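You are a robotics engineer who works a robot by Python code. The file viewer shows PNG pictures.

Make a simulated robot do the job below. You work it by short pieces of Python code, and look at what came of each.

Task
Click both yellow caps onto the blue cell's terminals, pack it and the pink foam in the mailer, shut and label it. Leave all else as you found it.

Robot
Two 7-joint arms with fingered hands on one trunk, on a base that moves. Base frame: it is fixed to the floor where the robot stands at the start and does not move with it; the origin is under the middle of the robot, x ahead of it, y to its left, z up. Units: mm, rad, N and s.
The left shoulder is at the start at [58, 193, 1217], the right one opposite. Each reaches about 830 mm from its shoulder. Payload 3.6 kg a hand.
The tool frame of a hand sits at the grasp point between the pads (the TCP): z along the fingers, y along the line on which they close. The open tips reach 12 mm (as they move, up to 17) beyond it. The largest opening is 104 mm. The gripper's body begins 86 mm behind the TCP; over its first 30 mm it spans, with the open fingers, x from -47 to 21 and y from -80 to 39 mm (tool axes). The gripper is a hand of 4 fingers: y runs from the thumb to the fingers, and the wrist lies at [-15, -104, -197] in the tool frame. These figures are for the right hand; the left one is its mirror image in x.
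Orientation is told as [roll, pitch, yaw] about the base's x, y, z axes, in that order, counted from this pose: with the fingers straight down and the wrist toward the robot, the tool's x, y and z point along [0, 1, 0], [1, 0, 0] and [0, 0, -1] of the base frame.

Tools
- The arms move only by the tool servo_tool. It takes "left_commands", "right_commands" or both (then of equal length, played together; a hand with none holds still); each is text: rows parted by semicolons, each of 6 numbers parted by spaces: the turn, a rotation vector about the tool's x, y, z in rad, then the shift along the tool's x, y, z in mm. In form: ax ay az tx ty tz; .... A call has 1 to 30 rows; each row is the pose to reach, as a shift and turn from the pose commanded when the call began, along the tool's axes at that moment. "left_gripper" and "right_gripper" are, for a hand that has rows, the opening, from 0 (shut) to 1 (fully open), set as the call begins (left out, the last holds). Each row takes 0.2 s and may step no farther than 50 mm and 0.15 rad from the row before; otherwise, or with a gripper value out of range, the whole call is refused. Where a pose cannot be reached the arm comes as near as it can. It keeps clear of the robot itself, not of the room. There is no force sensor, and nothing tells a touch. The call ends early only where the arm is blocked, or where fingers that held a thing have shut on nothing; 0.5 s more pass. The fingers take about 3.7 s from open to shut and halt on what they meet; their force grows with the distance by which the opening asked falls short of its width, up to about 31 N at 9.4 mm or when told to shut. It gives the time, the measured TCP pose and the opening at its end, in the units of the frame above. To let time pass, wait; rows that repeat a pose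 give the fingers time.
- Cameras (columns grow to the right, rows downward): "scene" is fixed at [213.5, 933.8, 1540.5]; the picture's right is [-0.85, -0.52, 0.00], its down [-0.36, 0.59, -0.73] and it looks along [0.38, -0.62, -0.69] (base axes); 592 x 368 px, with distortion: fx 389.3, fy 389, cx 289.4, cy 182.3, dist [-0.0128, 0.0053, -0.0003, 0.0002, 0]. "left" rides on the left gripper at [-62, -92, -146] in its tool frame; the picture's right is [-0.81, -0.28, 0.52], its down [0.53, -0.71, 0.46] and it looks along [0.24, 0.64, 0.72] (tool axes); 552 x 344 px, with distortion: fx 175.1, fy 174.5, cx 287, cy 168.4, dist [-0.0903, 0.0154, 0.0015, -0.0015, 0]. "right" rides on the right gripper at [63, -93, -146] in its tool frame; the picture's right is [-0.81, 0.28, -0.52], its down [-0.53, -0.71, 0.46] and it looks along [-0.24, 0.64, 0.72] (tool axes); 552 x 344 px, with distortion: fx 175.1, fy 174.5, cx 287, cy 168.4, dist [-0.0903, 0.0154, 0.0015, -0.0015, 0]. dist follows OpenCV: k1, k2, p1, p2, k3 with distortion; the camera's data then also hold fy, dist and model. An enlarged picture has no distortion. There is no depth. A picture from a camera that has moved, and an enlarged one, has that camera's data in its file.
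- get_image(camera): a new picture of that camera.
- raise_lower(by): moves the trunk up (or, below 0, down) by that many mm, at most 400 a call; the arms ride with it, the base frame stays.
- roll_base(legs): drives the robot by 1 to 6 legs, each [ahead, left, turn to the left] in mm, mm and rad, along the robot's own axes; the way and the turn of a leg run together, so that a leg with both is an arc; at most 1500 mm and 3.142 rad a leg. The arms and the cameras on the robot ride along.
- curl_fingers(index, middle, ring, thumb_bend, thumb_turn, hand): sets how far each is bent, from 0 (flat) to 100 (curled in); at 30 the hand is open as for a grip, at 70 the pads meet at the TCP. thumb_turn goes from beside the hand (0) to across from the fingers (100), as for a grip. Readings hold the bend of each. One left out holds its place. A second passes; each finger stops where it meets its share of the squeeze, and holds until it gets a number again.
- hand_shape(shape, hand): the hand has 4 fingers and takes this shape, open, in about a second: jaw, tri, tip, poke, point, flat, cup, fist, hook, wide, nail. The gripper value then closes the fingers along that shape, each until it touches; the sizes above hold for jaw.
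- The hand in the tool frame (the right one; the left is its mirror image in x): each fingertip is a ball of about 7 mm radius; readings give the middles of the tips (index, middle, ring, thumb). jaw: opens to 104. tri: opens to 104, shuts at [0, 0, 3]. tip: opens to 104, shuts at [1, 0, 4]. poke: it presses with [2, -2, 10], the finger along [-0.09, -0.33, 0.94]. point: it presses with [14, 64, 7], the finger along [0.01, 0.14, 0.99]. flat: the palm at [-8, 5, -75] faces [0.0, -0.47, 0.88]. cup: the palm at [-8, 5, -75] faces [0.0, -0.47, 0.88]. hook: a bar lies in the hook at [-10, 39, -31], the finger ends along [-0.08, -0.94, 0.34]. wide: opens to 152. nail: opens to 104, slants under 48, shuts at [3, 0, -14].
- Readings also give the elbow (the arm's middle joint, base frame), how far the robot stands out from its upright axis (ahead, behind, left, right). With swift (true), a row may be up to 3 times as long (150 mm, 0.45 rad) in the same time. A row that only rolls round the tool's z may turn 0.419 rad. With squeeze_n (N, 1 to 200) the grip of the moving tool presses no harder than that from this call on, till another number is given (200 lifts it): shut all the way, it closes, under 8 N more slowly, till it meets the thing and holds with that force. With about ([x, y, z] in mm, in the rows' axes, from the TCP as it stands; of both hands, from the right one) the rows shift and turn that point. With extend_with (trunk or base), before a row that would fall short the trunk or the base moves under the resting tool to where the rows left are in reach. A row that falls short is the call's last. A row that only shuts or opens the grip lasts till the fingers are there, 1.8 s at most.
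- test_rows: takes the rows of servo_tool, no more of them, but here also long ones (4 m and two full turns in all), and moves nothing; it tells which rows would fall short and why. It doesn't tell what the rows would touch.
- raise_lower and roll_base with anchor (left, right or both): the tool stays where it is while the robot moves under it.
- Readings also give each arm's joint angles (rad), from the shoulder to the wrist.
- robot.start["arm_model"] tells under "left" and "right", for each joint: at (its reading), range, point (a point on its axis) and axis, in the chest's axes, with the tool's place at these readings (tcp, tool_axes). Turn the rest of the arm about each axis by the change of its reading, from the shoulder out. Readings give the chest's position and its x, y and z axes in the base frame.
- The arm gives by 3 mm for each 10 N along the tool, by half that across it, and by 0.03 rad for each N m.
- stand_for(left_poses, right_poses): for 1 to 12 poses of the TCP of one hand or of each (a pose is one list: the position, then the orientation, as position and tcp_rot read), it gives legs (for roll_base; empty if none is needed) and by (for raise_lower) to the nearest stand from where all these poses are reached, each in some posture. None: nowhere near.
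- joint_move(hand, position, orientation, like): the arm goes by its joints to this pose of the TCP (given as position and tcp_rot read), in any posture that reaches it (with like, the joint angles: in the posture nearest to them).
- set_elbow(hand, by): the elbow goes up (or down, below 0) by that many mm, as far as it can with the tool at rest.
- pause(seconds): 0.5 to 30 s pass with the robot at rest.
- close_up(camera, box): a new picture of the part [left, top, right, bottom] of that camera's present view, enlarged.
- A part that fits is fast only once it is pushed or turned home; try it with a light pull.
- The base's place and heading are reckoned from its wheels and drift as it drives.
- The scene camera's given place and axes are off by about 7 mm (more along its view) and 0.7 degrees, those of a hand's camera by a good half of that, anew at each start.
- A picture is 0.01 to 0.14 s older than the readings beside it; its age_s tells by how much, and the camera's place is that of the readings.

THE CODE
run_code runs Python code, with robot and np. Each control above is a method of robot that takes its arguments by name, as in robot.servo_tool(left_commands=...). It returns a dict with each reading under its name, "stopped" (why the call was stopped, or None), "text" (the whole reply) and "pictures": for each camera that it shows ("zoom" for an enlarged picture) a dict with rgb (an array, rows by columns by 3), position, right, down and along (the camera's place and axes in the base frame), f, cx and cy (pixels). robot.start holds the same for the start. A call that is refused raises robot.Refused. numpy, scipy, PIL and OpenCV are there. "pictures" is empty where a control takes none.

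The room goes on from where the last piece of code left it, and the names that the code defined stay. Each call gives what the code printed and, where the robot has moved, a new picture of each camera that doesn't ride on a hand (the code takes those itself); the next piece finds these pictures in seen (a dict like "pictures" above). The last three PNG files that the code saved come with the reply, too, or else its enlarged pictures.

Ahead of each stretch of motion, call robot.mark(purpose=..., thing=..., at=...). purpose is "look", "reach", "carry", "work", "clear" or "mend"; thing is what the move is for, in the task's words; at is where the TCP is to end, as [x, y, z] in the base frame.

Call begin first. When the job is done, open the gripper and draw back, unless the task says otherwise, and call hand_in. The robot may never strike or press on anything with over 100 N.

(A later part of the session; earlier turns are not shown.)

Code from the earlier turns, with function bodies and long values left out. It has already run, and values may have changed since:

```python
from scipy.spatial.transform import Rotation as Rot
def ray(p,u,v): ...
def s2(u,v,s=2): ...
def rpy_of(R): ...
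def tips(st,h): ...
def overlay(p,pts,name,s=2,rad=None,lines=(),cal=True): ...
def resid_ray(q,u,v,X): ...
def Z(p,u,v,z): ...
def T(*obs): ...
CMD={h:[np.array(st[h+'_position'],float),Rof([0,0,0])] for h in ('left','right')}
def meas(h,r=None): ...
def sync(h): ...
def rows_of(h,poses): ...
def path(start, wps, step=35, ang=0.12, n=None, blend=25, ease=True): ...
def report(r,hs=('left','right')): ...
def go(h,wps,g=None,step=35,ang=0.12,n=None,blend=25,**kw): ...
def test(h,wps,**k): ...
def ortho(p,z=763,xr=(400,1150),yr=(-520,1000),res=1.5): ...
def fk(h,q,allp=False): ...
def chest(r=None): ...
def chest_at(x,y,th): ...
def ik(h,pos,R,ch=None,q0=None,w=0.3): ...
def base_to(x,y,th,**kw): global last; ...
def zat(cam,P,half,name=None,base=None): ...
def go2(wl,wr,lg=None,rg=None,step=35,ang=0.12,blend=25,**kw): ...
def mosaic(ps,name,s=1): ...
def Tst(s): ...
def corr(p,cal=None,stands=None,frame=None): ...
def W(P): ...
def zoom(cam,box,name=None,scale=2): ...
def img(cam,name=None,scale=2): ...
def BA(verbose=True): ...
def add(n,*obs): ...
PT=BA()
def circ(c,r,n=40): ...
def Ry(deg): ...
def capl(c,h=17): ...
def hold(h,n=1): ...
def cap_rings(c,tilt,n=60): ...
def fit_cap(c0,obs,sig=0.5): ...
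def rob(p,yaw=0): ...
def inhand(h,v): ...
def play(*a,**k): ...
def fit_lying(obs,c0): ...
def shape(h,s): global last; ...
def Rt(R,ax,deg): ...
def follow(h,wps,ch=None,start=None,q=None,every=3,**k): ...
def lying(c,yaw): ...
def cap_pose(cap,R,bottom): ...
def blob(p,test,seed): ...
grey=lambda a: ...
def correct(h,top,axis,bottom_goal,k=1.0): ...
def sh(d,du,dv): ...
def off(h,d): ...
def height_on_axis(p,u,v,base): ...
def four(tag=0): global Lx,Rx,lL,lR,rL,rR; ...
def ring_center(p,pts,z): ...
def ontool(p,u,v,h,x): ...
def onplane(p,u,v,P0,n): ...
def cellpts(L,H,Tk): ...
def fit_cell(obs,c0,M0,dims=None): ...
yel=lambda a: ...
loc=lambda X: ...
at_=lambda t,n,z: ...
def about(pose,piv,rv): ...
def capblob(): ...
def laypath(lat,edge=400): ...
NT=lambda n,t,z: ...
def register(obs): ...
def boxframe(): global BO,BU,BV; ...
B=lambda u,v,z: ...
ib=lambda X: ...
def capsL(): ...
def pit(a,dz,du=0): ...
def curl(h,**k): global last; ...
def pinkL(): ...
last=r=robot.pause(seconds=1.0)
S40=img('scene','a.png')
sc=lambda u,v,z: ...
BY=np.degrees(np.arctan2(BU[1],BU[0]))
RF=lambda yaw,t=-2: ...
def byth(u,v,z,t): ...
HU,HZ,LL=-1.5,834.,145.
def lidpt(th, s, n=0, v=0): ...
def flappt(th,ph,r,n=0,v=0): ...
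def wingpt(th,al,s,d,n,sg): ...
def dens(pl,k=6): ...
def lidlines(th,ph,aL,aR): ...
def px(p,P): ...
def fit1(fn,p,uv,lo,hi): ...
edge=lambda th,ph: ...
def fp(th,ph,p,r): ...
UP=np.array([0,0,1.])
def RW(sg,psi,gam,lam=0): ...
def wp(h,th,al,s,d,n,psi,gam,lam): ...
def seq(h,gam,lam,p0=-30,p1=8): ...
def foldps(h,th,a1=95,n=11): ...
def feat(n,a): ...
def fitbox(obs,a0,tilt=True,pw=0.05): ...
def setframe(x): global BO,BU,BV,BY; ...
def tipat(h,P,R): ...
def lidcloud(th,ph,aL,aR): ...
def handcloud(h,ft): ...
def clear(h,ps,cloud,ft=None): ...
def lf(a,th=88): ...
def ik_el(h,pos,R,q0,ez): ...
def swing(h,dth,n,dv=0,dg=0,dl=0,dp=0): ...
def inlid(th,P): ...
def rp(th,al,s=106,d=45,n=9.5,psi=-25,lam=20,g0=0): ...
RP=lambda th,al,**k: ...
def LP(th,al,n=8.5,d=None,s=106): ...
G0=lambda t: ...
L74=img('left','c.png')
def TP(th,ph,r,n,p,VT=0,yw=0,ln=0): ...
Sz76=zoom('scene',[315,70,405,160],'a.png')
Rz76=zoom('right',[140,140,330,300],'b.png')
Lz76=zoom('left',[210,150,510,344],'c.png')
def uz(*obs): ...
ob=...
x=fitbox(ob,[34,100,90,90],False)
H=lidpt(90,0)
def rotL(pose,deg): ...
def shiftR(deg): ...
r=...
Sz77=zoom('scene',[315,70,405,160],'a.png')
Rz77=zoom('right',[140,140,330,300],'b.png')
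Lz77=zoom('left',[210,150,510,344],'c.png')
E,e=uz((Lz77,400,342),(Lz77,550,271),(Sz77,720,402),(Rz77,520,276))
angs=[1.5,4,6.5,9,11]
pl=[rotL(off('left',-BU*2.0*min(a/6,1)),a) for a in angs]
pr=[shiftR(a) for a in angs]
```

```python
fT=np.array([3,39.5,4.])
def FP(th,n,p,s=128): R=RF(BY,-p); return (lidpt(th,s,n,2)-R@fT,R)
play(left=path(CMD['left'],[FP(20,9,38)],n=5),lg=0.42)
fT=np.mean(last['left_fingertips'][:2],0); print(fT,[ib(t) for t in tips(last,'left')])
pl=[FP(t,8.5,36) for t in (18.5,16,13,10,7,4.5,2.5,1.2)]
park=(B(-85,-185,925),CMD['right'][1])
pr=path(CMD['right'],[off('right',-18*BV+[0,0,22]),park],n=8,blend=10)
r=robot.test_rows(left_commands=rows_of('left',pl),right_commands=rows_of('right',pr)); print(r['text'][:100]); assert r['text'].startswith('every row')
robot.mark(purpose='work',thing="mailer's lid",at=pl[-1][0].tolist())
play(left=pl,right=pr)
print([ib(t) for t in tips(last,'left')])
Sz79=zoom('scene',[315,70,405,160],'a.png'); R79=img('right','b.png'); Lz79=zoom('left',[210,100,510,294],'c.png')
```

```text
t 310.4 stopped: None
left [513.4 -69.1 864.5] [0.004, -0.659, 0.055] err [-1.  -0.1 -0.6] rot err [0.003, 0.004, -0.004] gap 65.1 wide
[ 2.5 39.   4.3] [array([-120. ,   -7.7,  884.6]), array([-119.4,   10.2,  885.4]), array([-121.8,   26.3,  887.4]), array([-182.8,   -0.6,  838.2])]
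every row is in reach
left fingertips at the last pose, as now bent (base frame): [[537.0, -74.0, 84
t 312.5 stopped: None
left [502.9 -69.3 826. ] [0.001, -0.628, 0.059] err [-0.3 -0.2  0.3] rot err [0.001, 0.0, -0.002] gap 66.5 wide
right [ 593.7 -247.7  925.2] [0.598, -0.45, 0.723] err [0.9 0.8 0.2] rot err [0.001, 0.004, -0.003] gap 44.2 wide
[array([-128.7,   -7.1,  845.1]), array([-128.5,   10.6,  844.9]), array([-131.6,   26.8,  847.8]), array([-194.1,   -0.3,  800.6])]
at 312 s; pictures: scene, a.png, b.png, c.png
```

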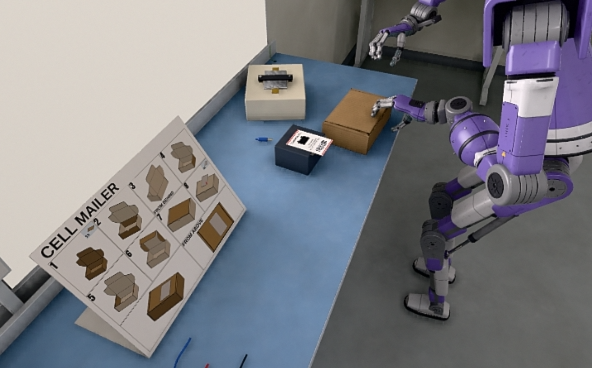

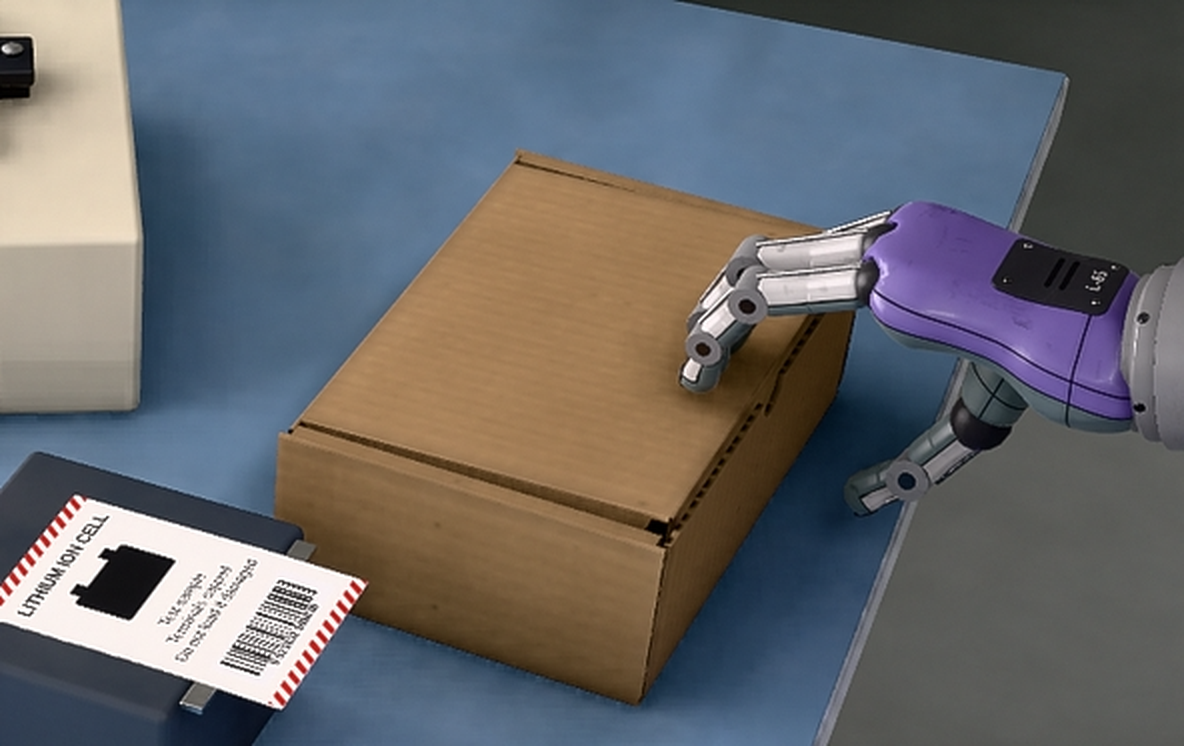

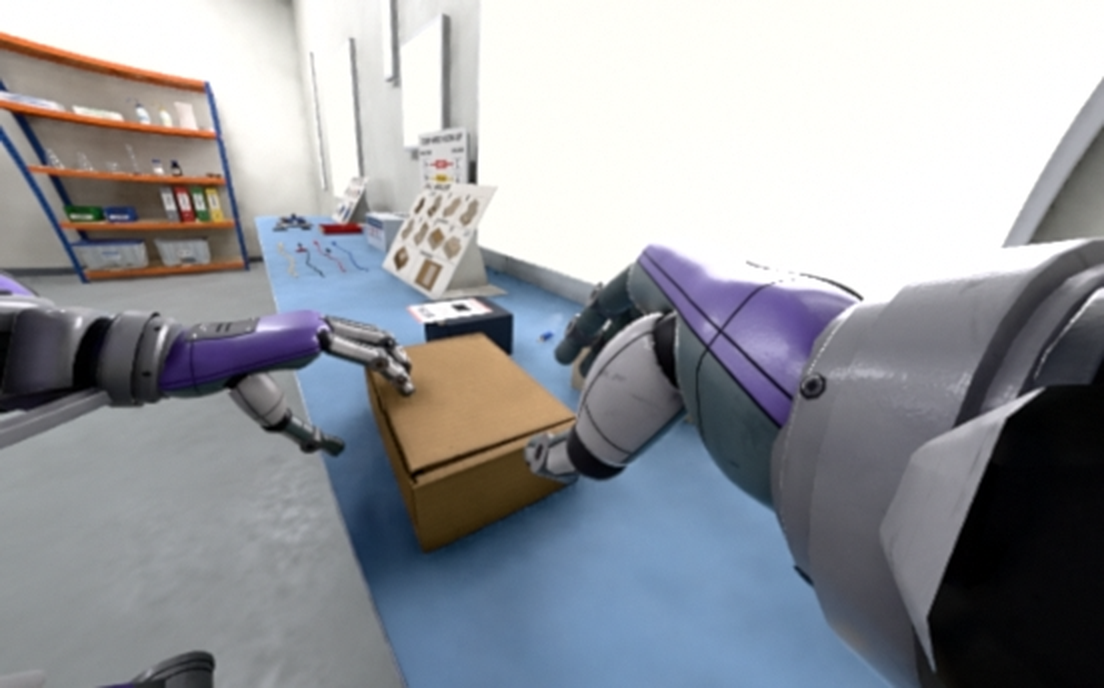

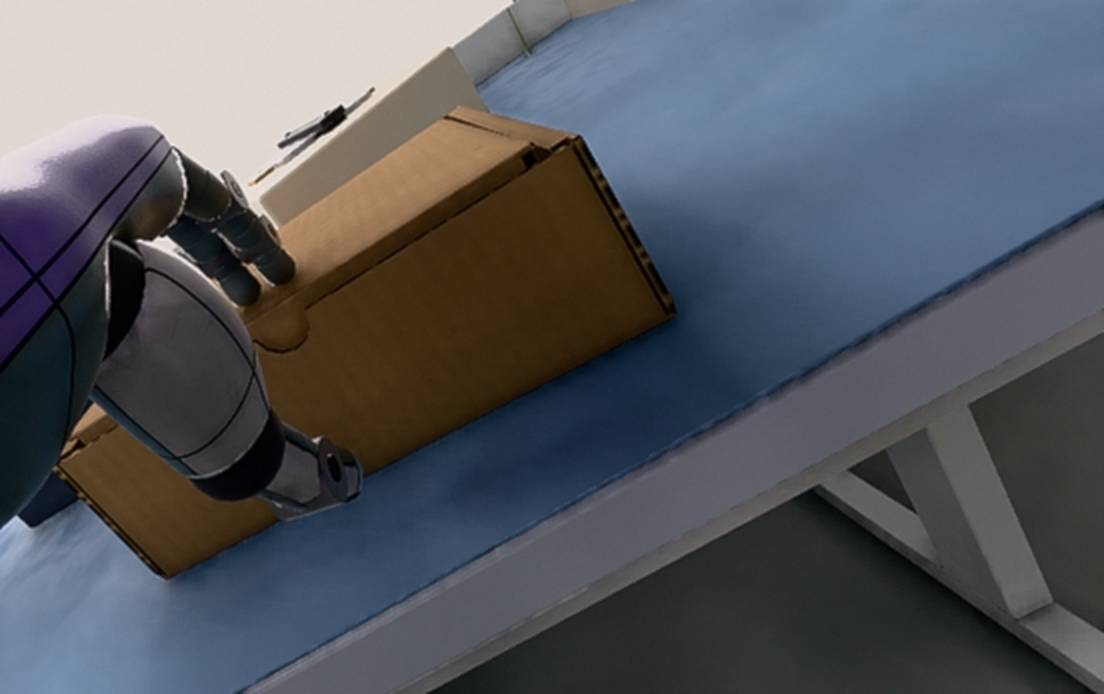

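```python
play(left=[off('left',[0,0,-d]) for d in (3,5.5,7.5,9)])
print([ib(t) for t in tips(last,'left')],last['left_fingertips'])
Sz80=zoom('scene',[315,70,405,160],'a.png'); Lz80=zoom('left',[210,100,510,294],'c.png')
```

```text
t 313.7 stopped: None
left [502.5 -68.4 816.6] [0.0, -0.631, 0.059] err [-0.7  0.7 -0.1] rot err [0.0, -0.003, -0.002] gap 66.4 wide
[array([-130.4,   -4.6,  835. ]), array([-130. ,   11. ,  836.1]), array([-132. ,   27.8,  838.5]), array([-194.4,    0.6,  791.1])] [[-4.9, 38.1, 5.0], [10.7, 39.0, 4.4], [27.5, 38.8, 1.2], [0.2, -39.5, 2.7]]
at 314 s; pictures: scene, a.png, c.png
```

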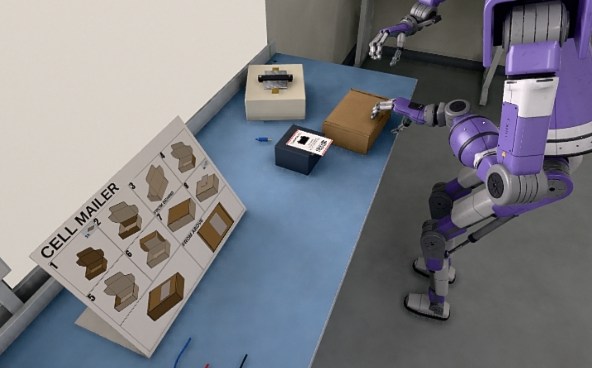

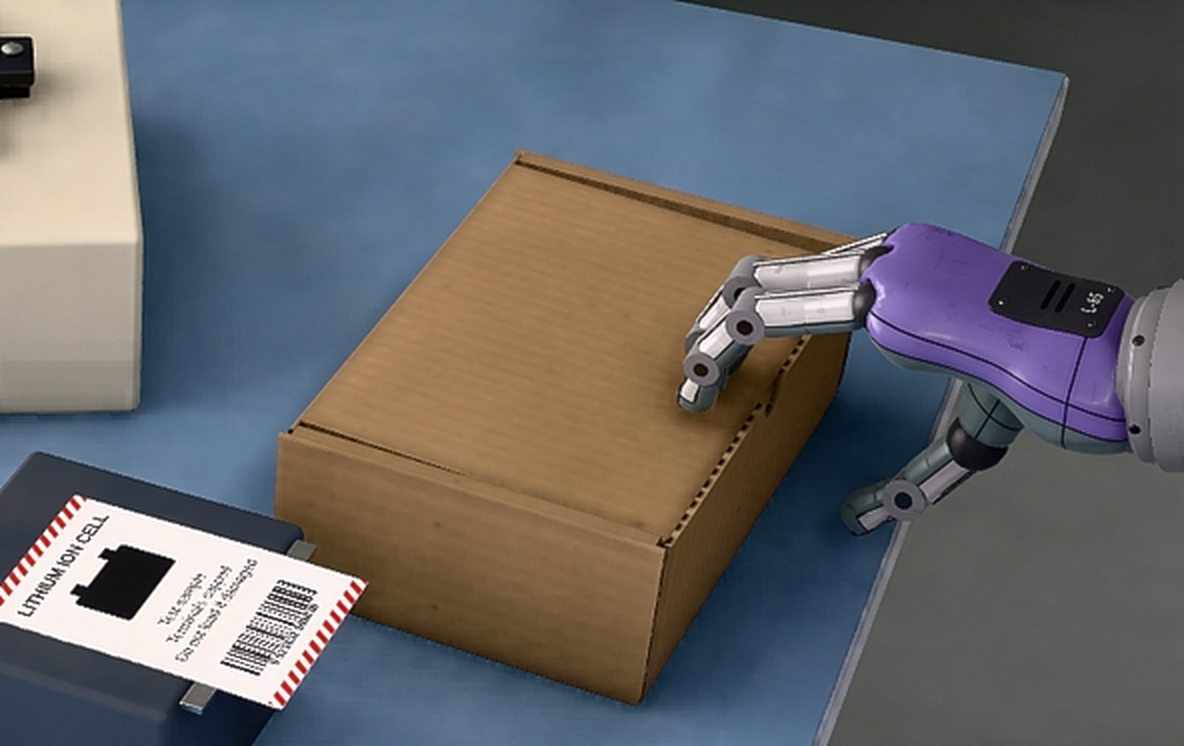

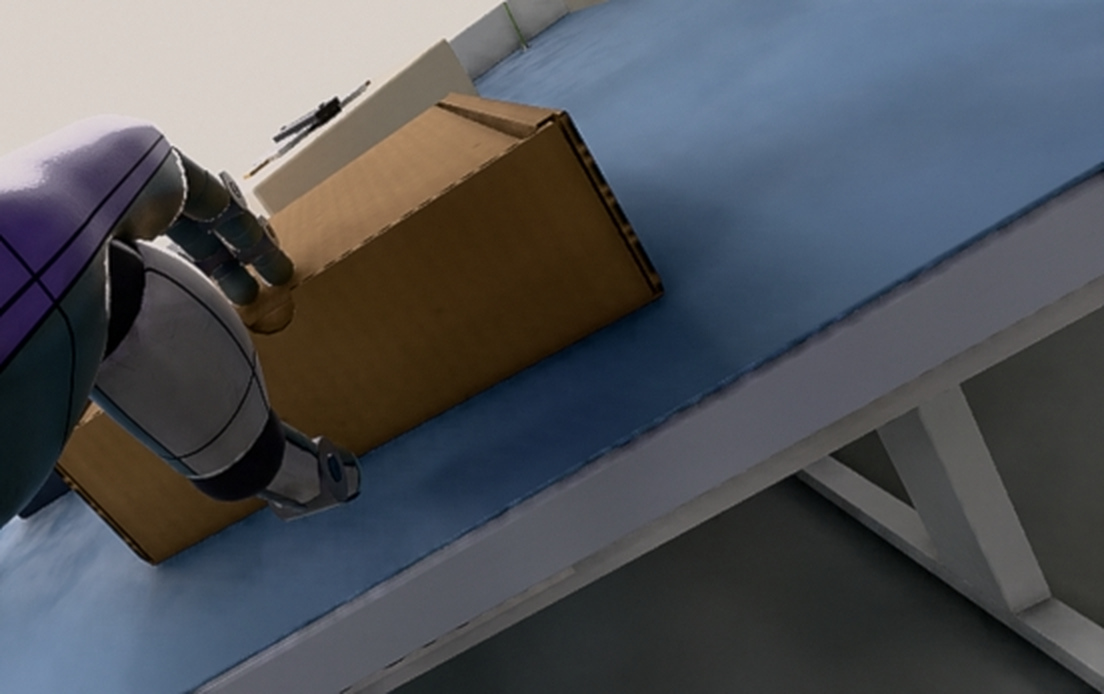

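```python
Lab={k:W(PT[k]) for k in ('LabFR','LabFL','LabBR','LabBL','BarR')}; print({k:ib(v) for k,v in Lab.items()})
overlay(L74,list(Lab.values()),'a.png')
Sz81=zoom('scene',[268,115,348,180],'b.png')
for uv in [(815,745),(1010,228),(1066,77)]: print('edge',ib(Z(Sz80,*uv,762)))
for uv in [(620,735),(750,385)]: print('edge',ib(Z(S40,*uv,762)))
F=(Lab['LabFR']+Lab['LabFL'])/2; Bk=(Lab['LabBR']+Lab['LabBL'])/2; LU=(Bk-F); LU[2]=0; LU/=np.linalg.norm(LU); LV=np.cross(UP,LU); LY=np.degrees(np.arctan2(LU[1],LU[0])); print(LY,ib(F),(Lab['BarR']-F)@LU)
for p in (65,72,78):
    R=RF(LY,-p); G=F+12*LU-R@np.array([0,0,3.])
    w=[(B(-165,10,880),RF(BY,-45)),(G-60*LU+[0,0,10],R),(G,R),(G-25*LU+[0,0,40],R),(B(-122,0,870),R),(B(-122,0,853),R)]
    print(p,[ib(G+R@np.array(t)) for t in ([15,-104,-197],[15,-110,-150],[-62,-92,-146],[15,-80,-116])]); test('left',w); follow('left',w,every=5)
```

```text
{'LabFR': array([-66.6, 181.2, 835. ]), 'LabFL': array([-69. , 257.6, 834.9]), 'LabBR': array([ 46.3, 185.5, 836.4]), 'LabBL': array([ 44.6, 261.9, 836.4]), 'BarR': array([-42.7, 170.4, 834.9])}
edge [-214.9  104.5  762. ]
edge [-176.4 -271.1  762. ]
edge [-161.4 -412.6  762. ]
edge [-284.1  755.9  762. ]
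edge [-230.2  252.2  762. ]
5.686801607770862 [-67.8 219.4 835. ] 23.169655409459924
65 [array([-281.4,  226.3,  825.2]), array([-241.4,  227.9,  799.9]), array([-227.3,  151.3,  814.6]), array([-197.9,  229.5,  812.8])]
every row is in reach
left fingertips at the last pose, as now bent (base frame): [[565.0, -69.0, 885.0], [563.0, -54.0, 886.0], [558.0, -37.0, 887.0], [530.0, -68.0, 815.0]]
0 [502.6 -66.3 833.9] [0.11, 0.47, -1.0, 2.18, 1.89, 1.01, -1.8] 0.0 elbow [119.5 163.9 937.3] wrist [297.6 -63.9 923.5]
5 [521.   65.4 860. ] [0.11, 0.84, -0.89, 2.11, 1.52, 1.03, -1.16] 0.0 elbow [125.7 262.9 997. ] wrist [298.2  61.7 880.6]
10 [581.2 155.4 857.4] [0.27, 0.91, -0.83, 1.84, 1.42, 1.03, -0.79] 0.0 elbow [ 161.7  285.6 1008.8] wrist [357.9 148.3 846.1]
15 [552.4   3.4 872. ] [0.22, 0.6, -0.96, 1.97, 1.36, 1.05, -1.2] 0.0 elbow [149.  205.3 948.4] wrist [329.1  -3.7 860.7]
18 [544.6 -66.2 853. ] [0.23, 0.41, -1.05, 1.83, 1.27, 1.1, -1.25] 0.0 elbow [154.7 149.  923.3] wrist [321.2 -73.3 841.7]
72 [array([-278.6,  226.5,  797.9]), array([-235.7,  228.1,  777.6]), array([-223.5,  151.5,  793.5]), array([-194.2,  229.6,  795.7])]
every row is in reach
left fingertips at the last pose, as now bent (base frame): [[561.0, -70.0, 887.0], [559.0, -54.0, 888.0], [554.0, -37.0, 889.0], [535.0, -68.0, 814.0]]
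0 [502.6 -66.3 833.9] [0.11, 0.47, -1.0, 2.18, 1.89, 1.01, -1.8] 0.0 elbow [119.5 163.9 937.3] wrist [297.6 -63.9 923.5]
5 [520.9  65.4 859.8] [0.13, 0.82, -0.92, 2.04, 1.42, 1.08, -1.07] 0.0 elbow [130.1 260.1 992.8] wrist [297.2  61.6 864.3]
10 [581.1 155.4 857. ] [0.31, 0.86, -0.88, 1.72, 1.28, 1.15, -0.68] 0.0 elbow [170.8 275.5 996.5] wrist [360.8 148.6 818.7]
15 [552.4   3.4 871.9] [0.25, 0.58, -1.0, 1.85, 1.21, 1.15, -1.06] 0.0 elbow [158.2 200.1 943.7] wrist [332.   -3.4 833.5]
18 [544.6 -66.2 853. ] [0.26, 0.39, -1.08, 1.71, 1.12, 1.19, -1.11] 0.0 elbow [164.6 144.3 920.1] wrist [324.2 -73.  814.6]
78 [array([-273.5,  226.6,  774.8]), array([-228.8,  228.3,  759.2]), array([-218.2,  151.7,  776. ]), array([-189.3,  229.8,  781.5])]
every row is in reach
left fingertips at the last pose, as now bent (base frame): [[557.0, -70.0, 889.0], [555.0, -54.0, 890.0], [550.0, -38.0, 890.0], [539.0, -67.0, 813.0]]
0 [502.6 -66.3 833.9] [0.11, 0.47, -1.0, 2.18, 1.89, 1.01, -1.8] 0.0 elbow [119.5 163.9 937.3] wrist [297.6 -63.9 923.5]
5 [520.8  65.3 859.7] [0.16, 0.81, -0.95, 1.98, 1.34, 1.14, -1.01] 0.0 elbow [134.5 257.1 988.6] wrist [297.3  61.6 850.3]
10 [581.  155.4 856.7] [0.35, 0.81, -0.92, 1.6, 1.19, 1.26, -0.6] 0.0 elbow [180.5 265.1 985.2] wrist [365.9 149.1 795.6]
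15 [552.4   3.4 871.8] [0.29, 0.55, -1.03, 1.75, 1.1, 1.24, -0.96] 0.0 elbow [168.1 194.  938.9] wrist [337.2  -2.9 810.6]
18 [544.6 -66.2 853. ] [0.3, 0.36, -1.1, 1.6, 1.02, 1.28, -1.01] 0.0 elbow [175.3 138.3 917. ] wrist [329.4 -72.5 791.9]
at 314 s; pictures: scene, a.png, b.png
```

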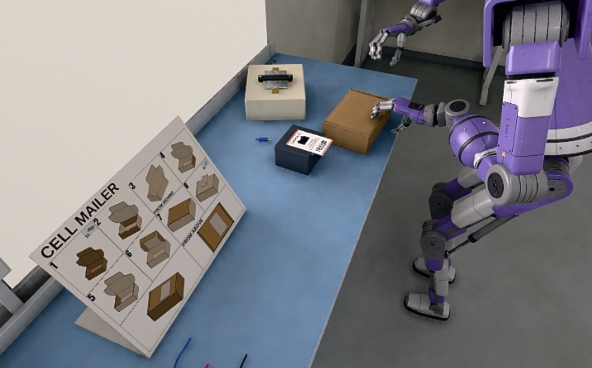

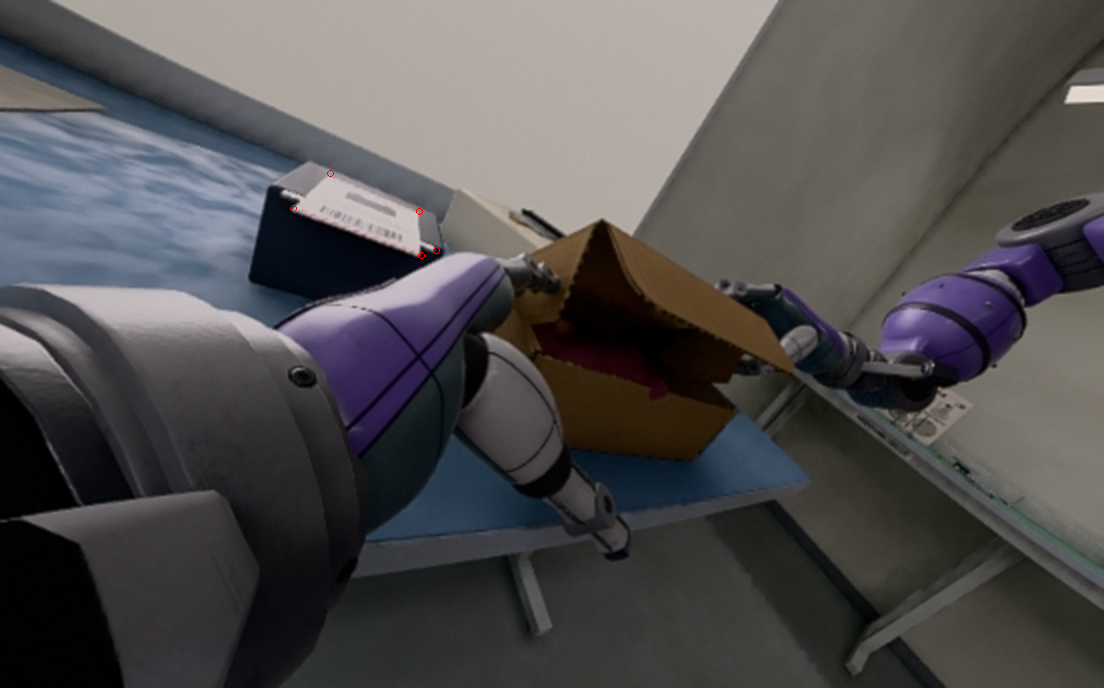

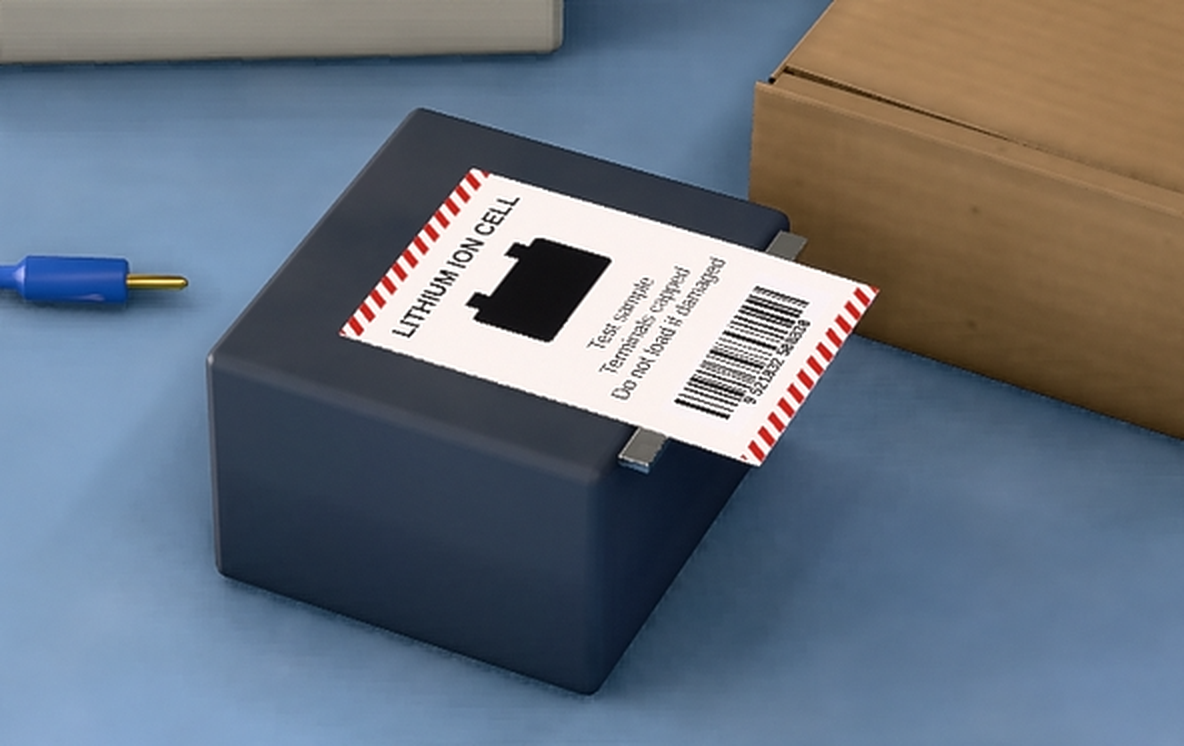

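```python
RL=RF(LY,-68); G=F+14*LU-RL@np.array([3,0,3.])
robot.mark(purpose='reach',thing='label',at=G.tolist())
go('left',[(B(-170,8,858),RF(BY,-42)),(B(-150,150,862),RF(LY,-62)),(G-55*LU+[0,0,12],RL),(G-26*LU+[0,0,2],RL)],g=0.2,blend=18)
print([ib(t) for t in tips(last,'left')])
Sz82=zoom('scene',[280,80,430,210],'a.png'); R82=img('right','b.png'); L82=img('left','c.png')
```

```text
t 316.2 stopped: None
left [570.6 151.4 839.6] [-0.006, -1.19, 0.111] err [-0.2 -0.3  1.5] rot err [-0.002, -0.003, 0.006] gap 31.1 wide
[array([-70.9, 210.6, 859. ]), array([-70.9, 227.7, 859.4]), array([-75.3, 244.2, 861.2]), array([-89.3, 215.4, 817.2])]
at 316 s; pictures: scene, a.png, b.png, c.png
```

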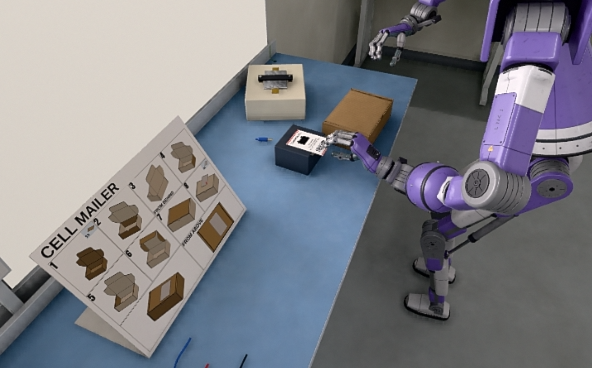

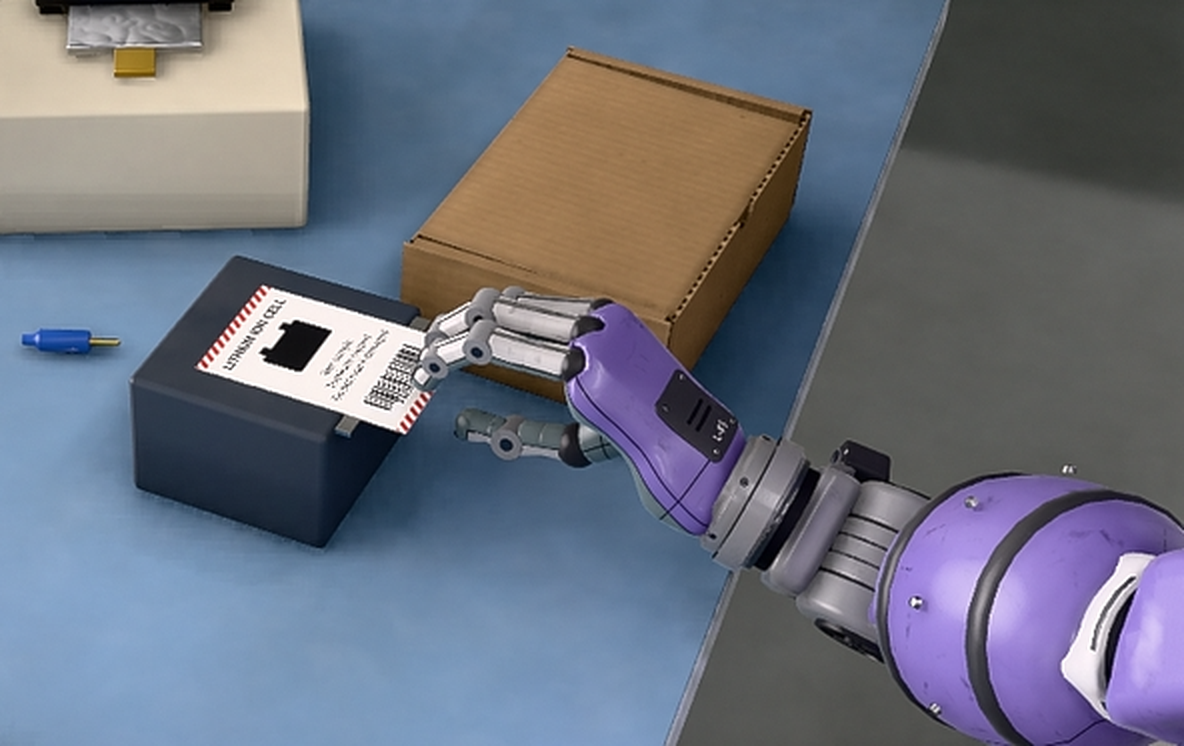

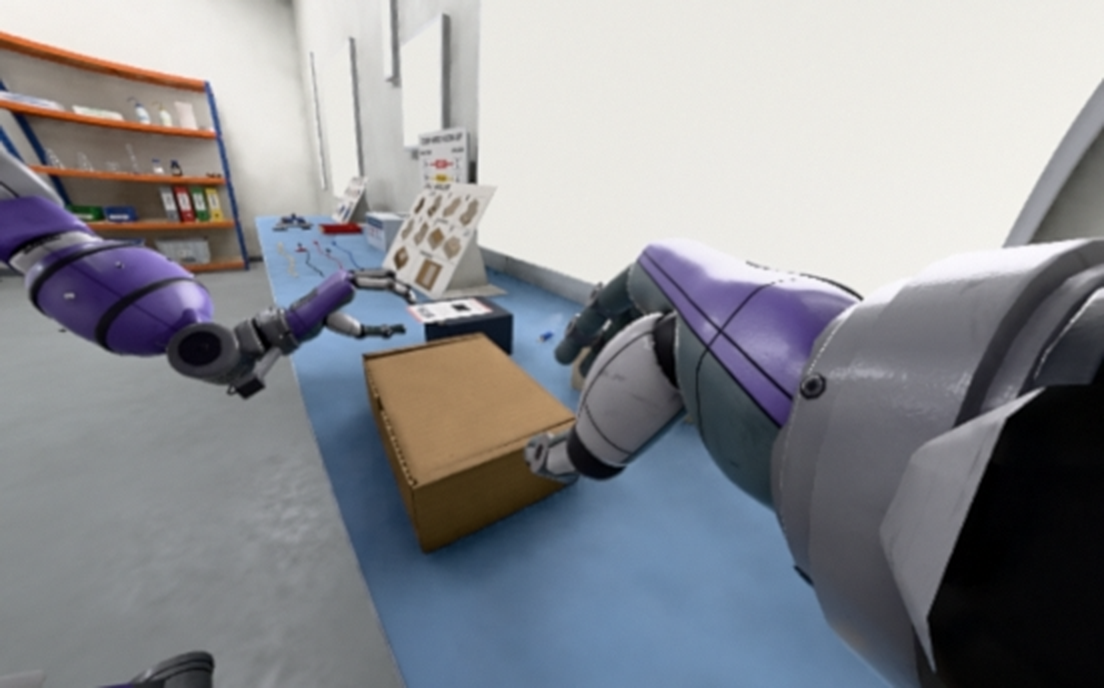

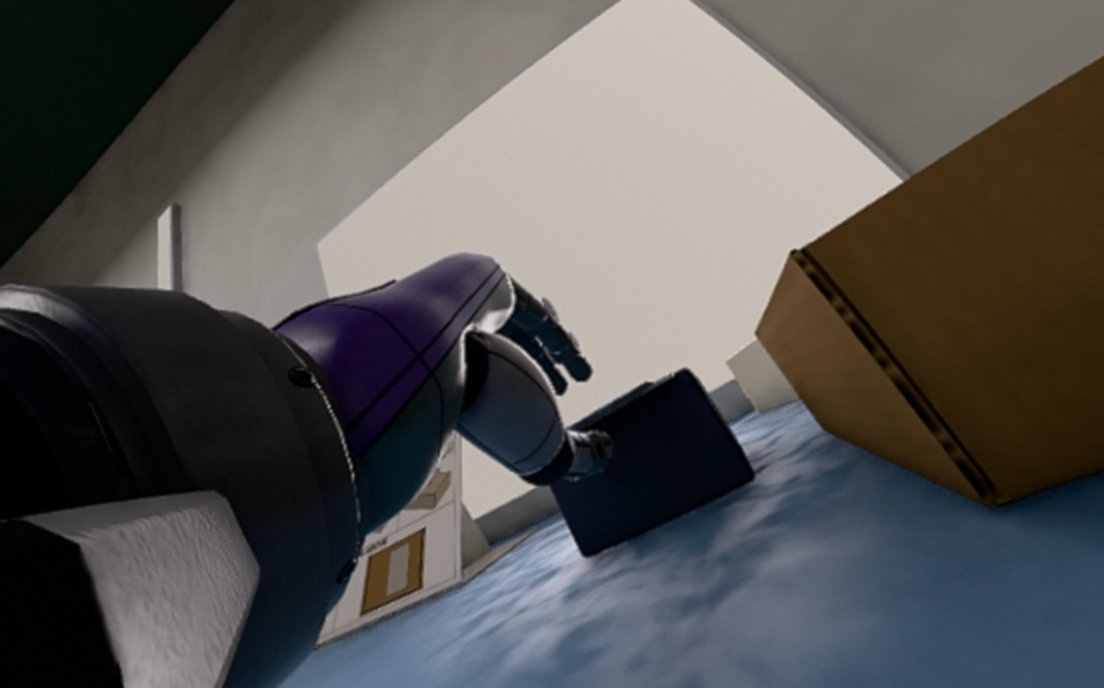

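```python
Lz82=zoom('left',[265,165,365,227]); overlay(Lz82,list(Lab.values()),'a.png')
Rz82=zoom('right',[180,130,270,186]); overlay(Rz82,list(Lab.values()),'b.png')
```

```text
at 316 s; pictures: a.png, b.png
```

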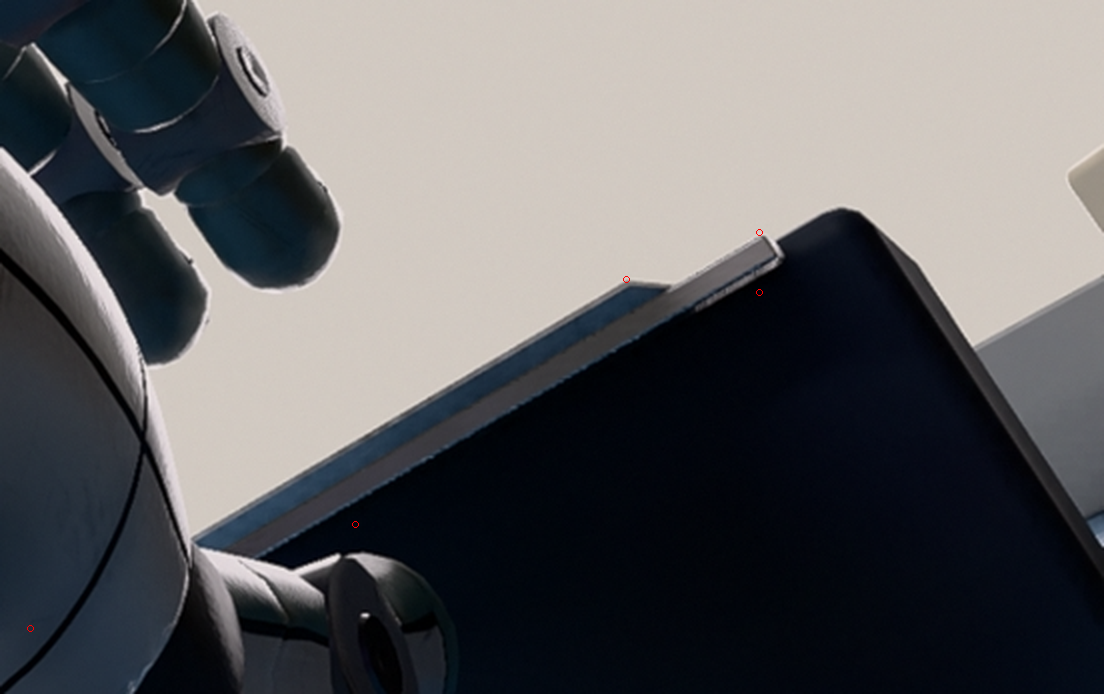

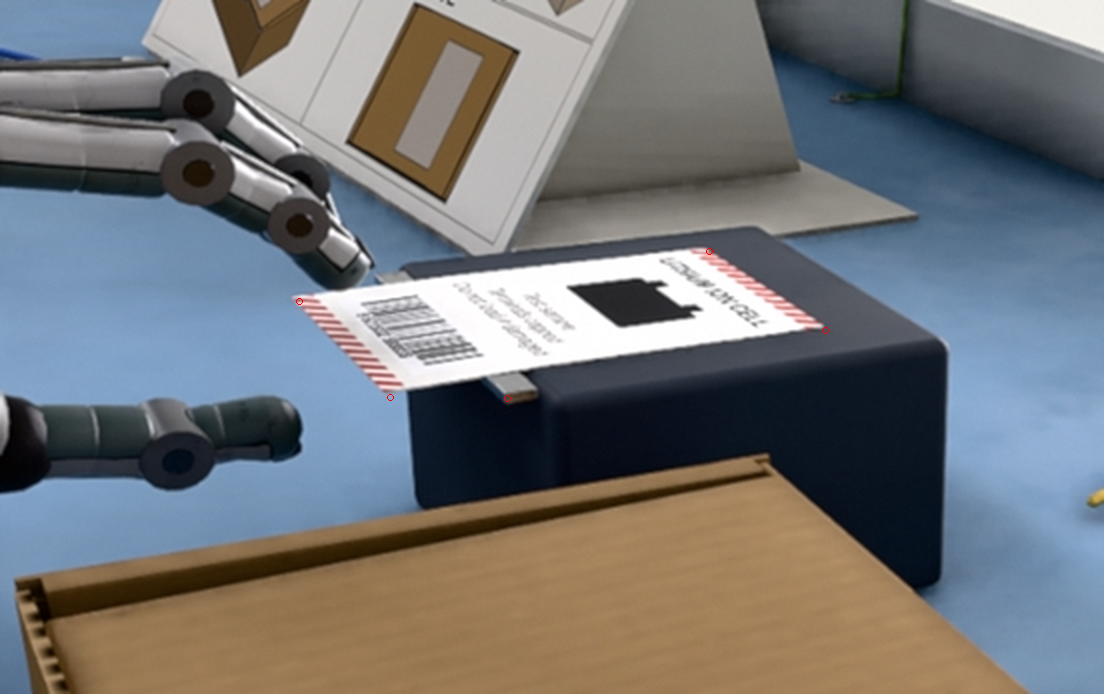

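```python
go('left',[(G-[0,0,1.0],RL)],step=9)
e=meas('left')[0]-G; print(e); assert np.linalg.norm(e)<3
play(left=hold('left',1),lg=0.0,squeeze_n=7)
print([ib(t) for t in tips(last,'left')],last['left_fingertips'])
Lz83=zoom('left',[255,165,355,227],'a.png'); Rz83=zoom('right',[180,130,270,186],'b.png'); Sz83=zoom('scene',[268,115,348,180],'c.png')
```

```text
t 317.5 stopped: None
left [597.5 153.4 834.8] [-0.006, -1.188, 0.111] err [ 0.9 -0.9 -0.3] rot err [-0.002, -0.001, 0.006] gap 31.1 wide
[ 0.9 -0.9 -1.3]
t 319.2 stopped: None
left [594.6 154.3 836.3] [-0.002, -1.189, 0.104] err [-2.  -0.   1.2] rot err [-0.001, -0.002, 0.003] gap 0.2 wide
[array([-51.5, 211.8, 841.1]), array([-52.5, 228. , 842.9]), array([-56.4, 245.2, 841.8]), array([-58.1, 217.5, 828.5])] [[-5.4, 7.0, 4.5], [10.8, 8.5, 3.5], [28.1, 6.3, 1.0], [0.5, -7.1, 3.3]]
at 319 s; pictures: scene, a.png, b.png, c.png
```

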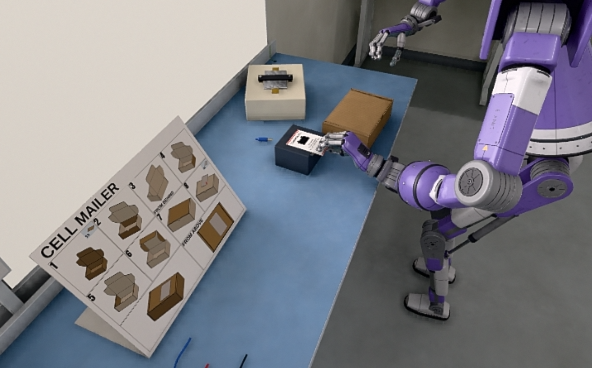

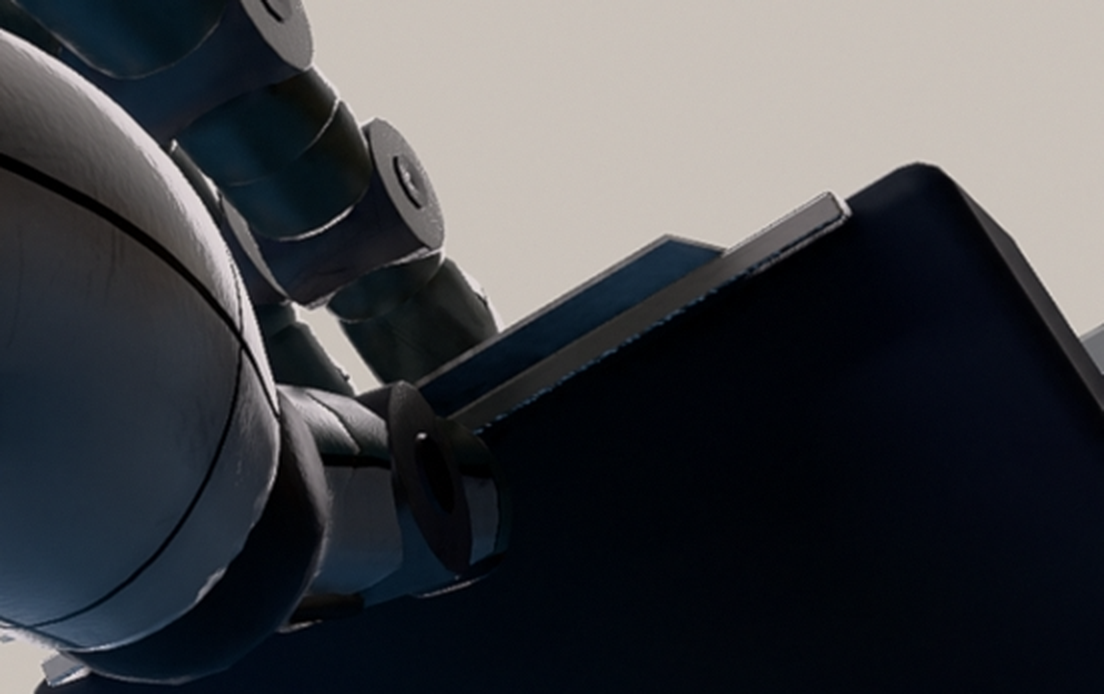

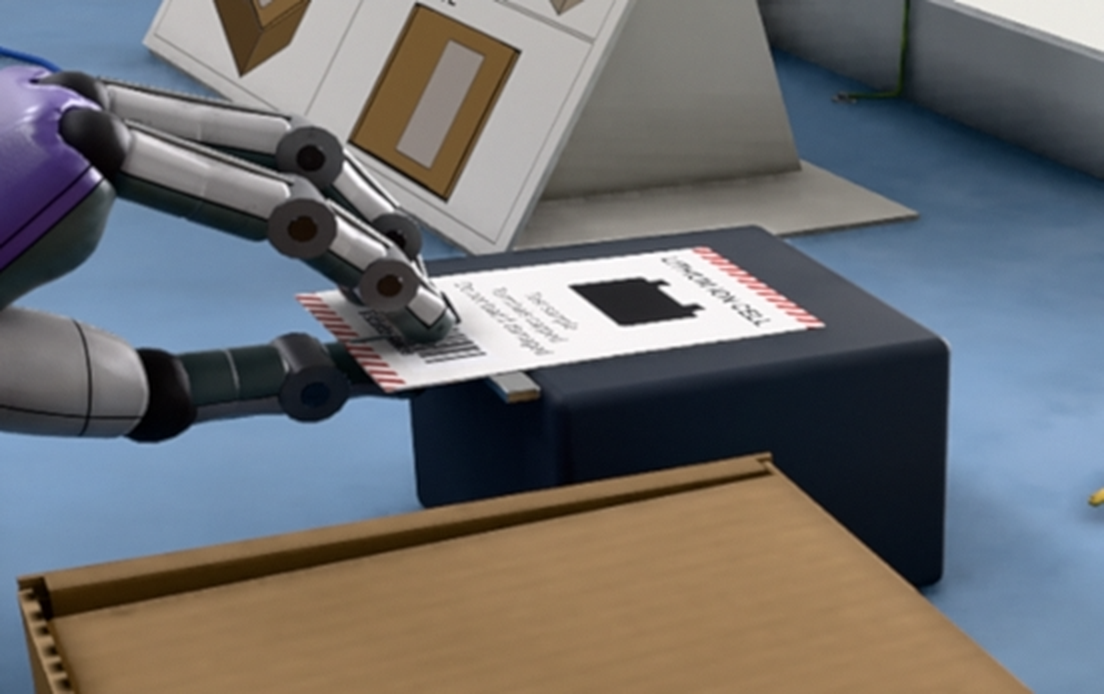

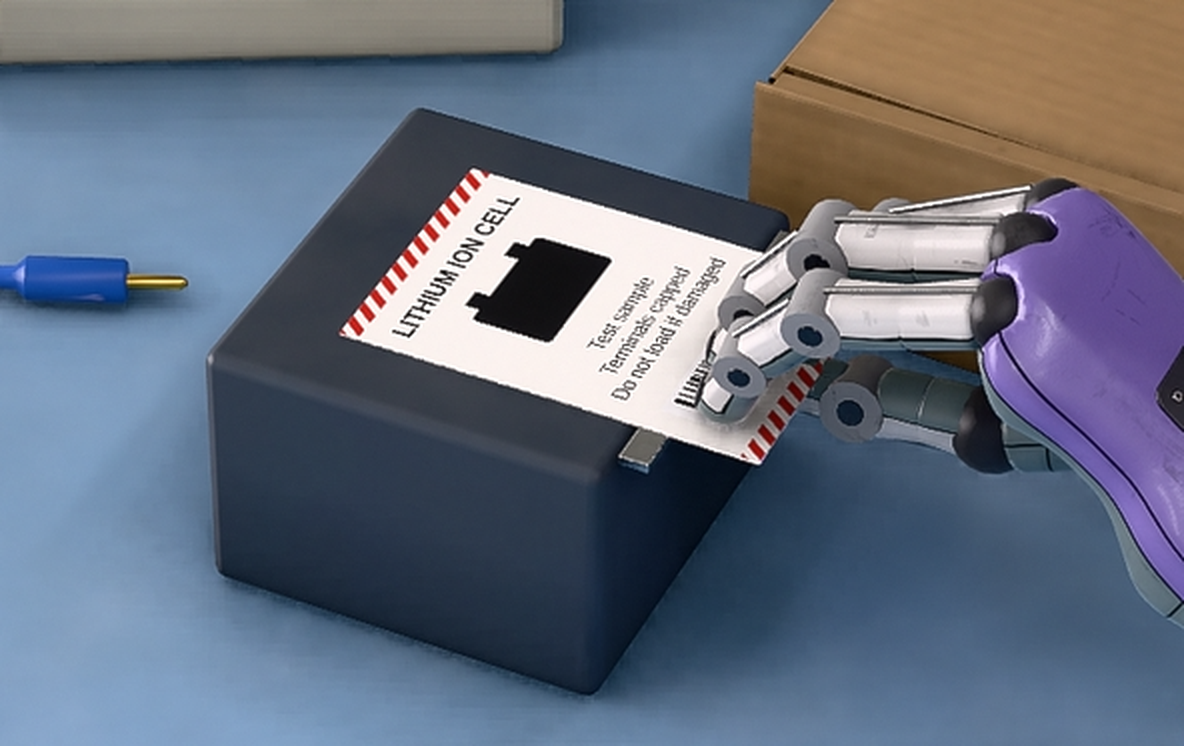

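```python
robot.mark(purpose='work',thing='label',at=(G-20*LU+[0,0,20]).tolist())
play(left=[(G-a*LU+[0,0,b],RF(LY,-p)) for a,b,p in [(1.5,1,68.3),(4,3,69),(8,6,70),(13,10,71.5),(18,15,73)]])
print([ib(t) for t in tips(last,'left')],last['left_fingertips'])
Lz84=zoom('left',[255,165,375,245],'a.png'); Rz84=zoom('right',[180,130,270,186],'b.png'); Sz84=zoom('scene',[268,115,348,180],'c.png')
```

```text
t 320.6 stopped: None
left [578.4 152.1 849.3] [-0.006, -1.273, 0.108] err [-0.3 -0.4 -1.8] rot err [-0.002, 0.001, 0.003] gap 0.2 wide
[array([-69.1, 209.6, 852.7]), array([-71.5, 227.1, 853.4]), array([-74.8, 243.4, 851.7]), array([-73.5, 215. , 842.8])] [[-6.4, 4.8, 4.2], [11.2, 5.0, 2.4], [27.6, 2.7, 0.4], [-0.8, -5.9, 3.1]]
at 321 s; pictures: scene, a.png, b.png, c.png
```

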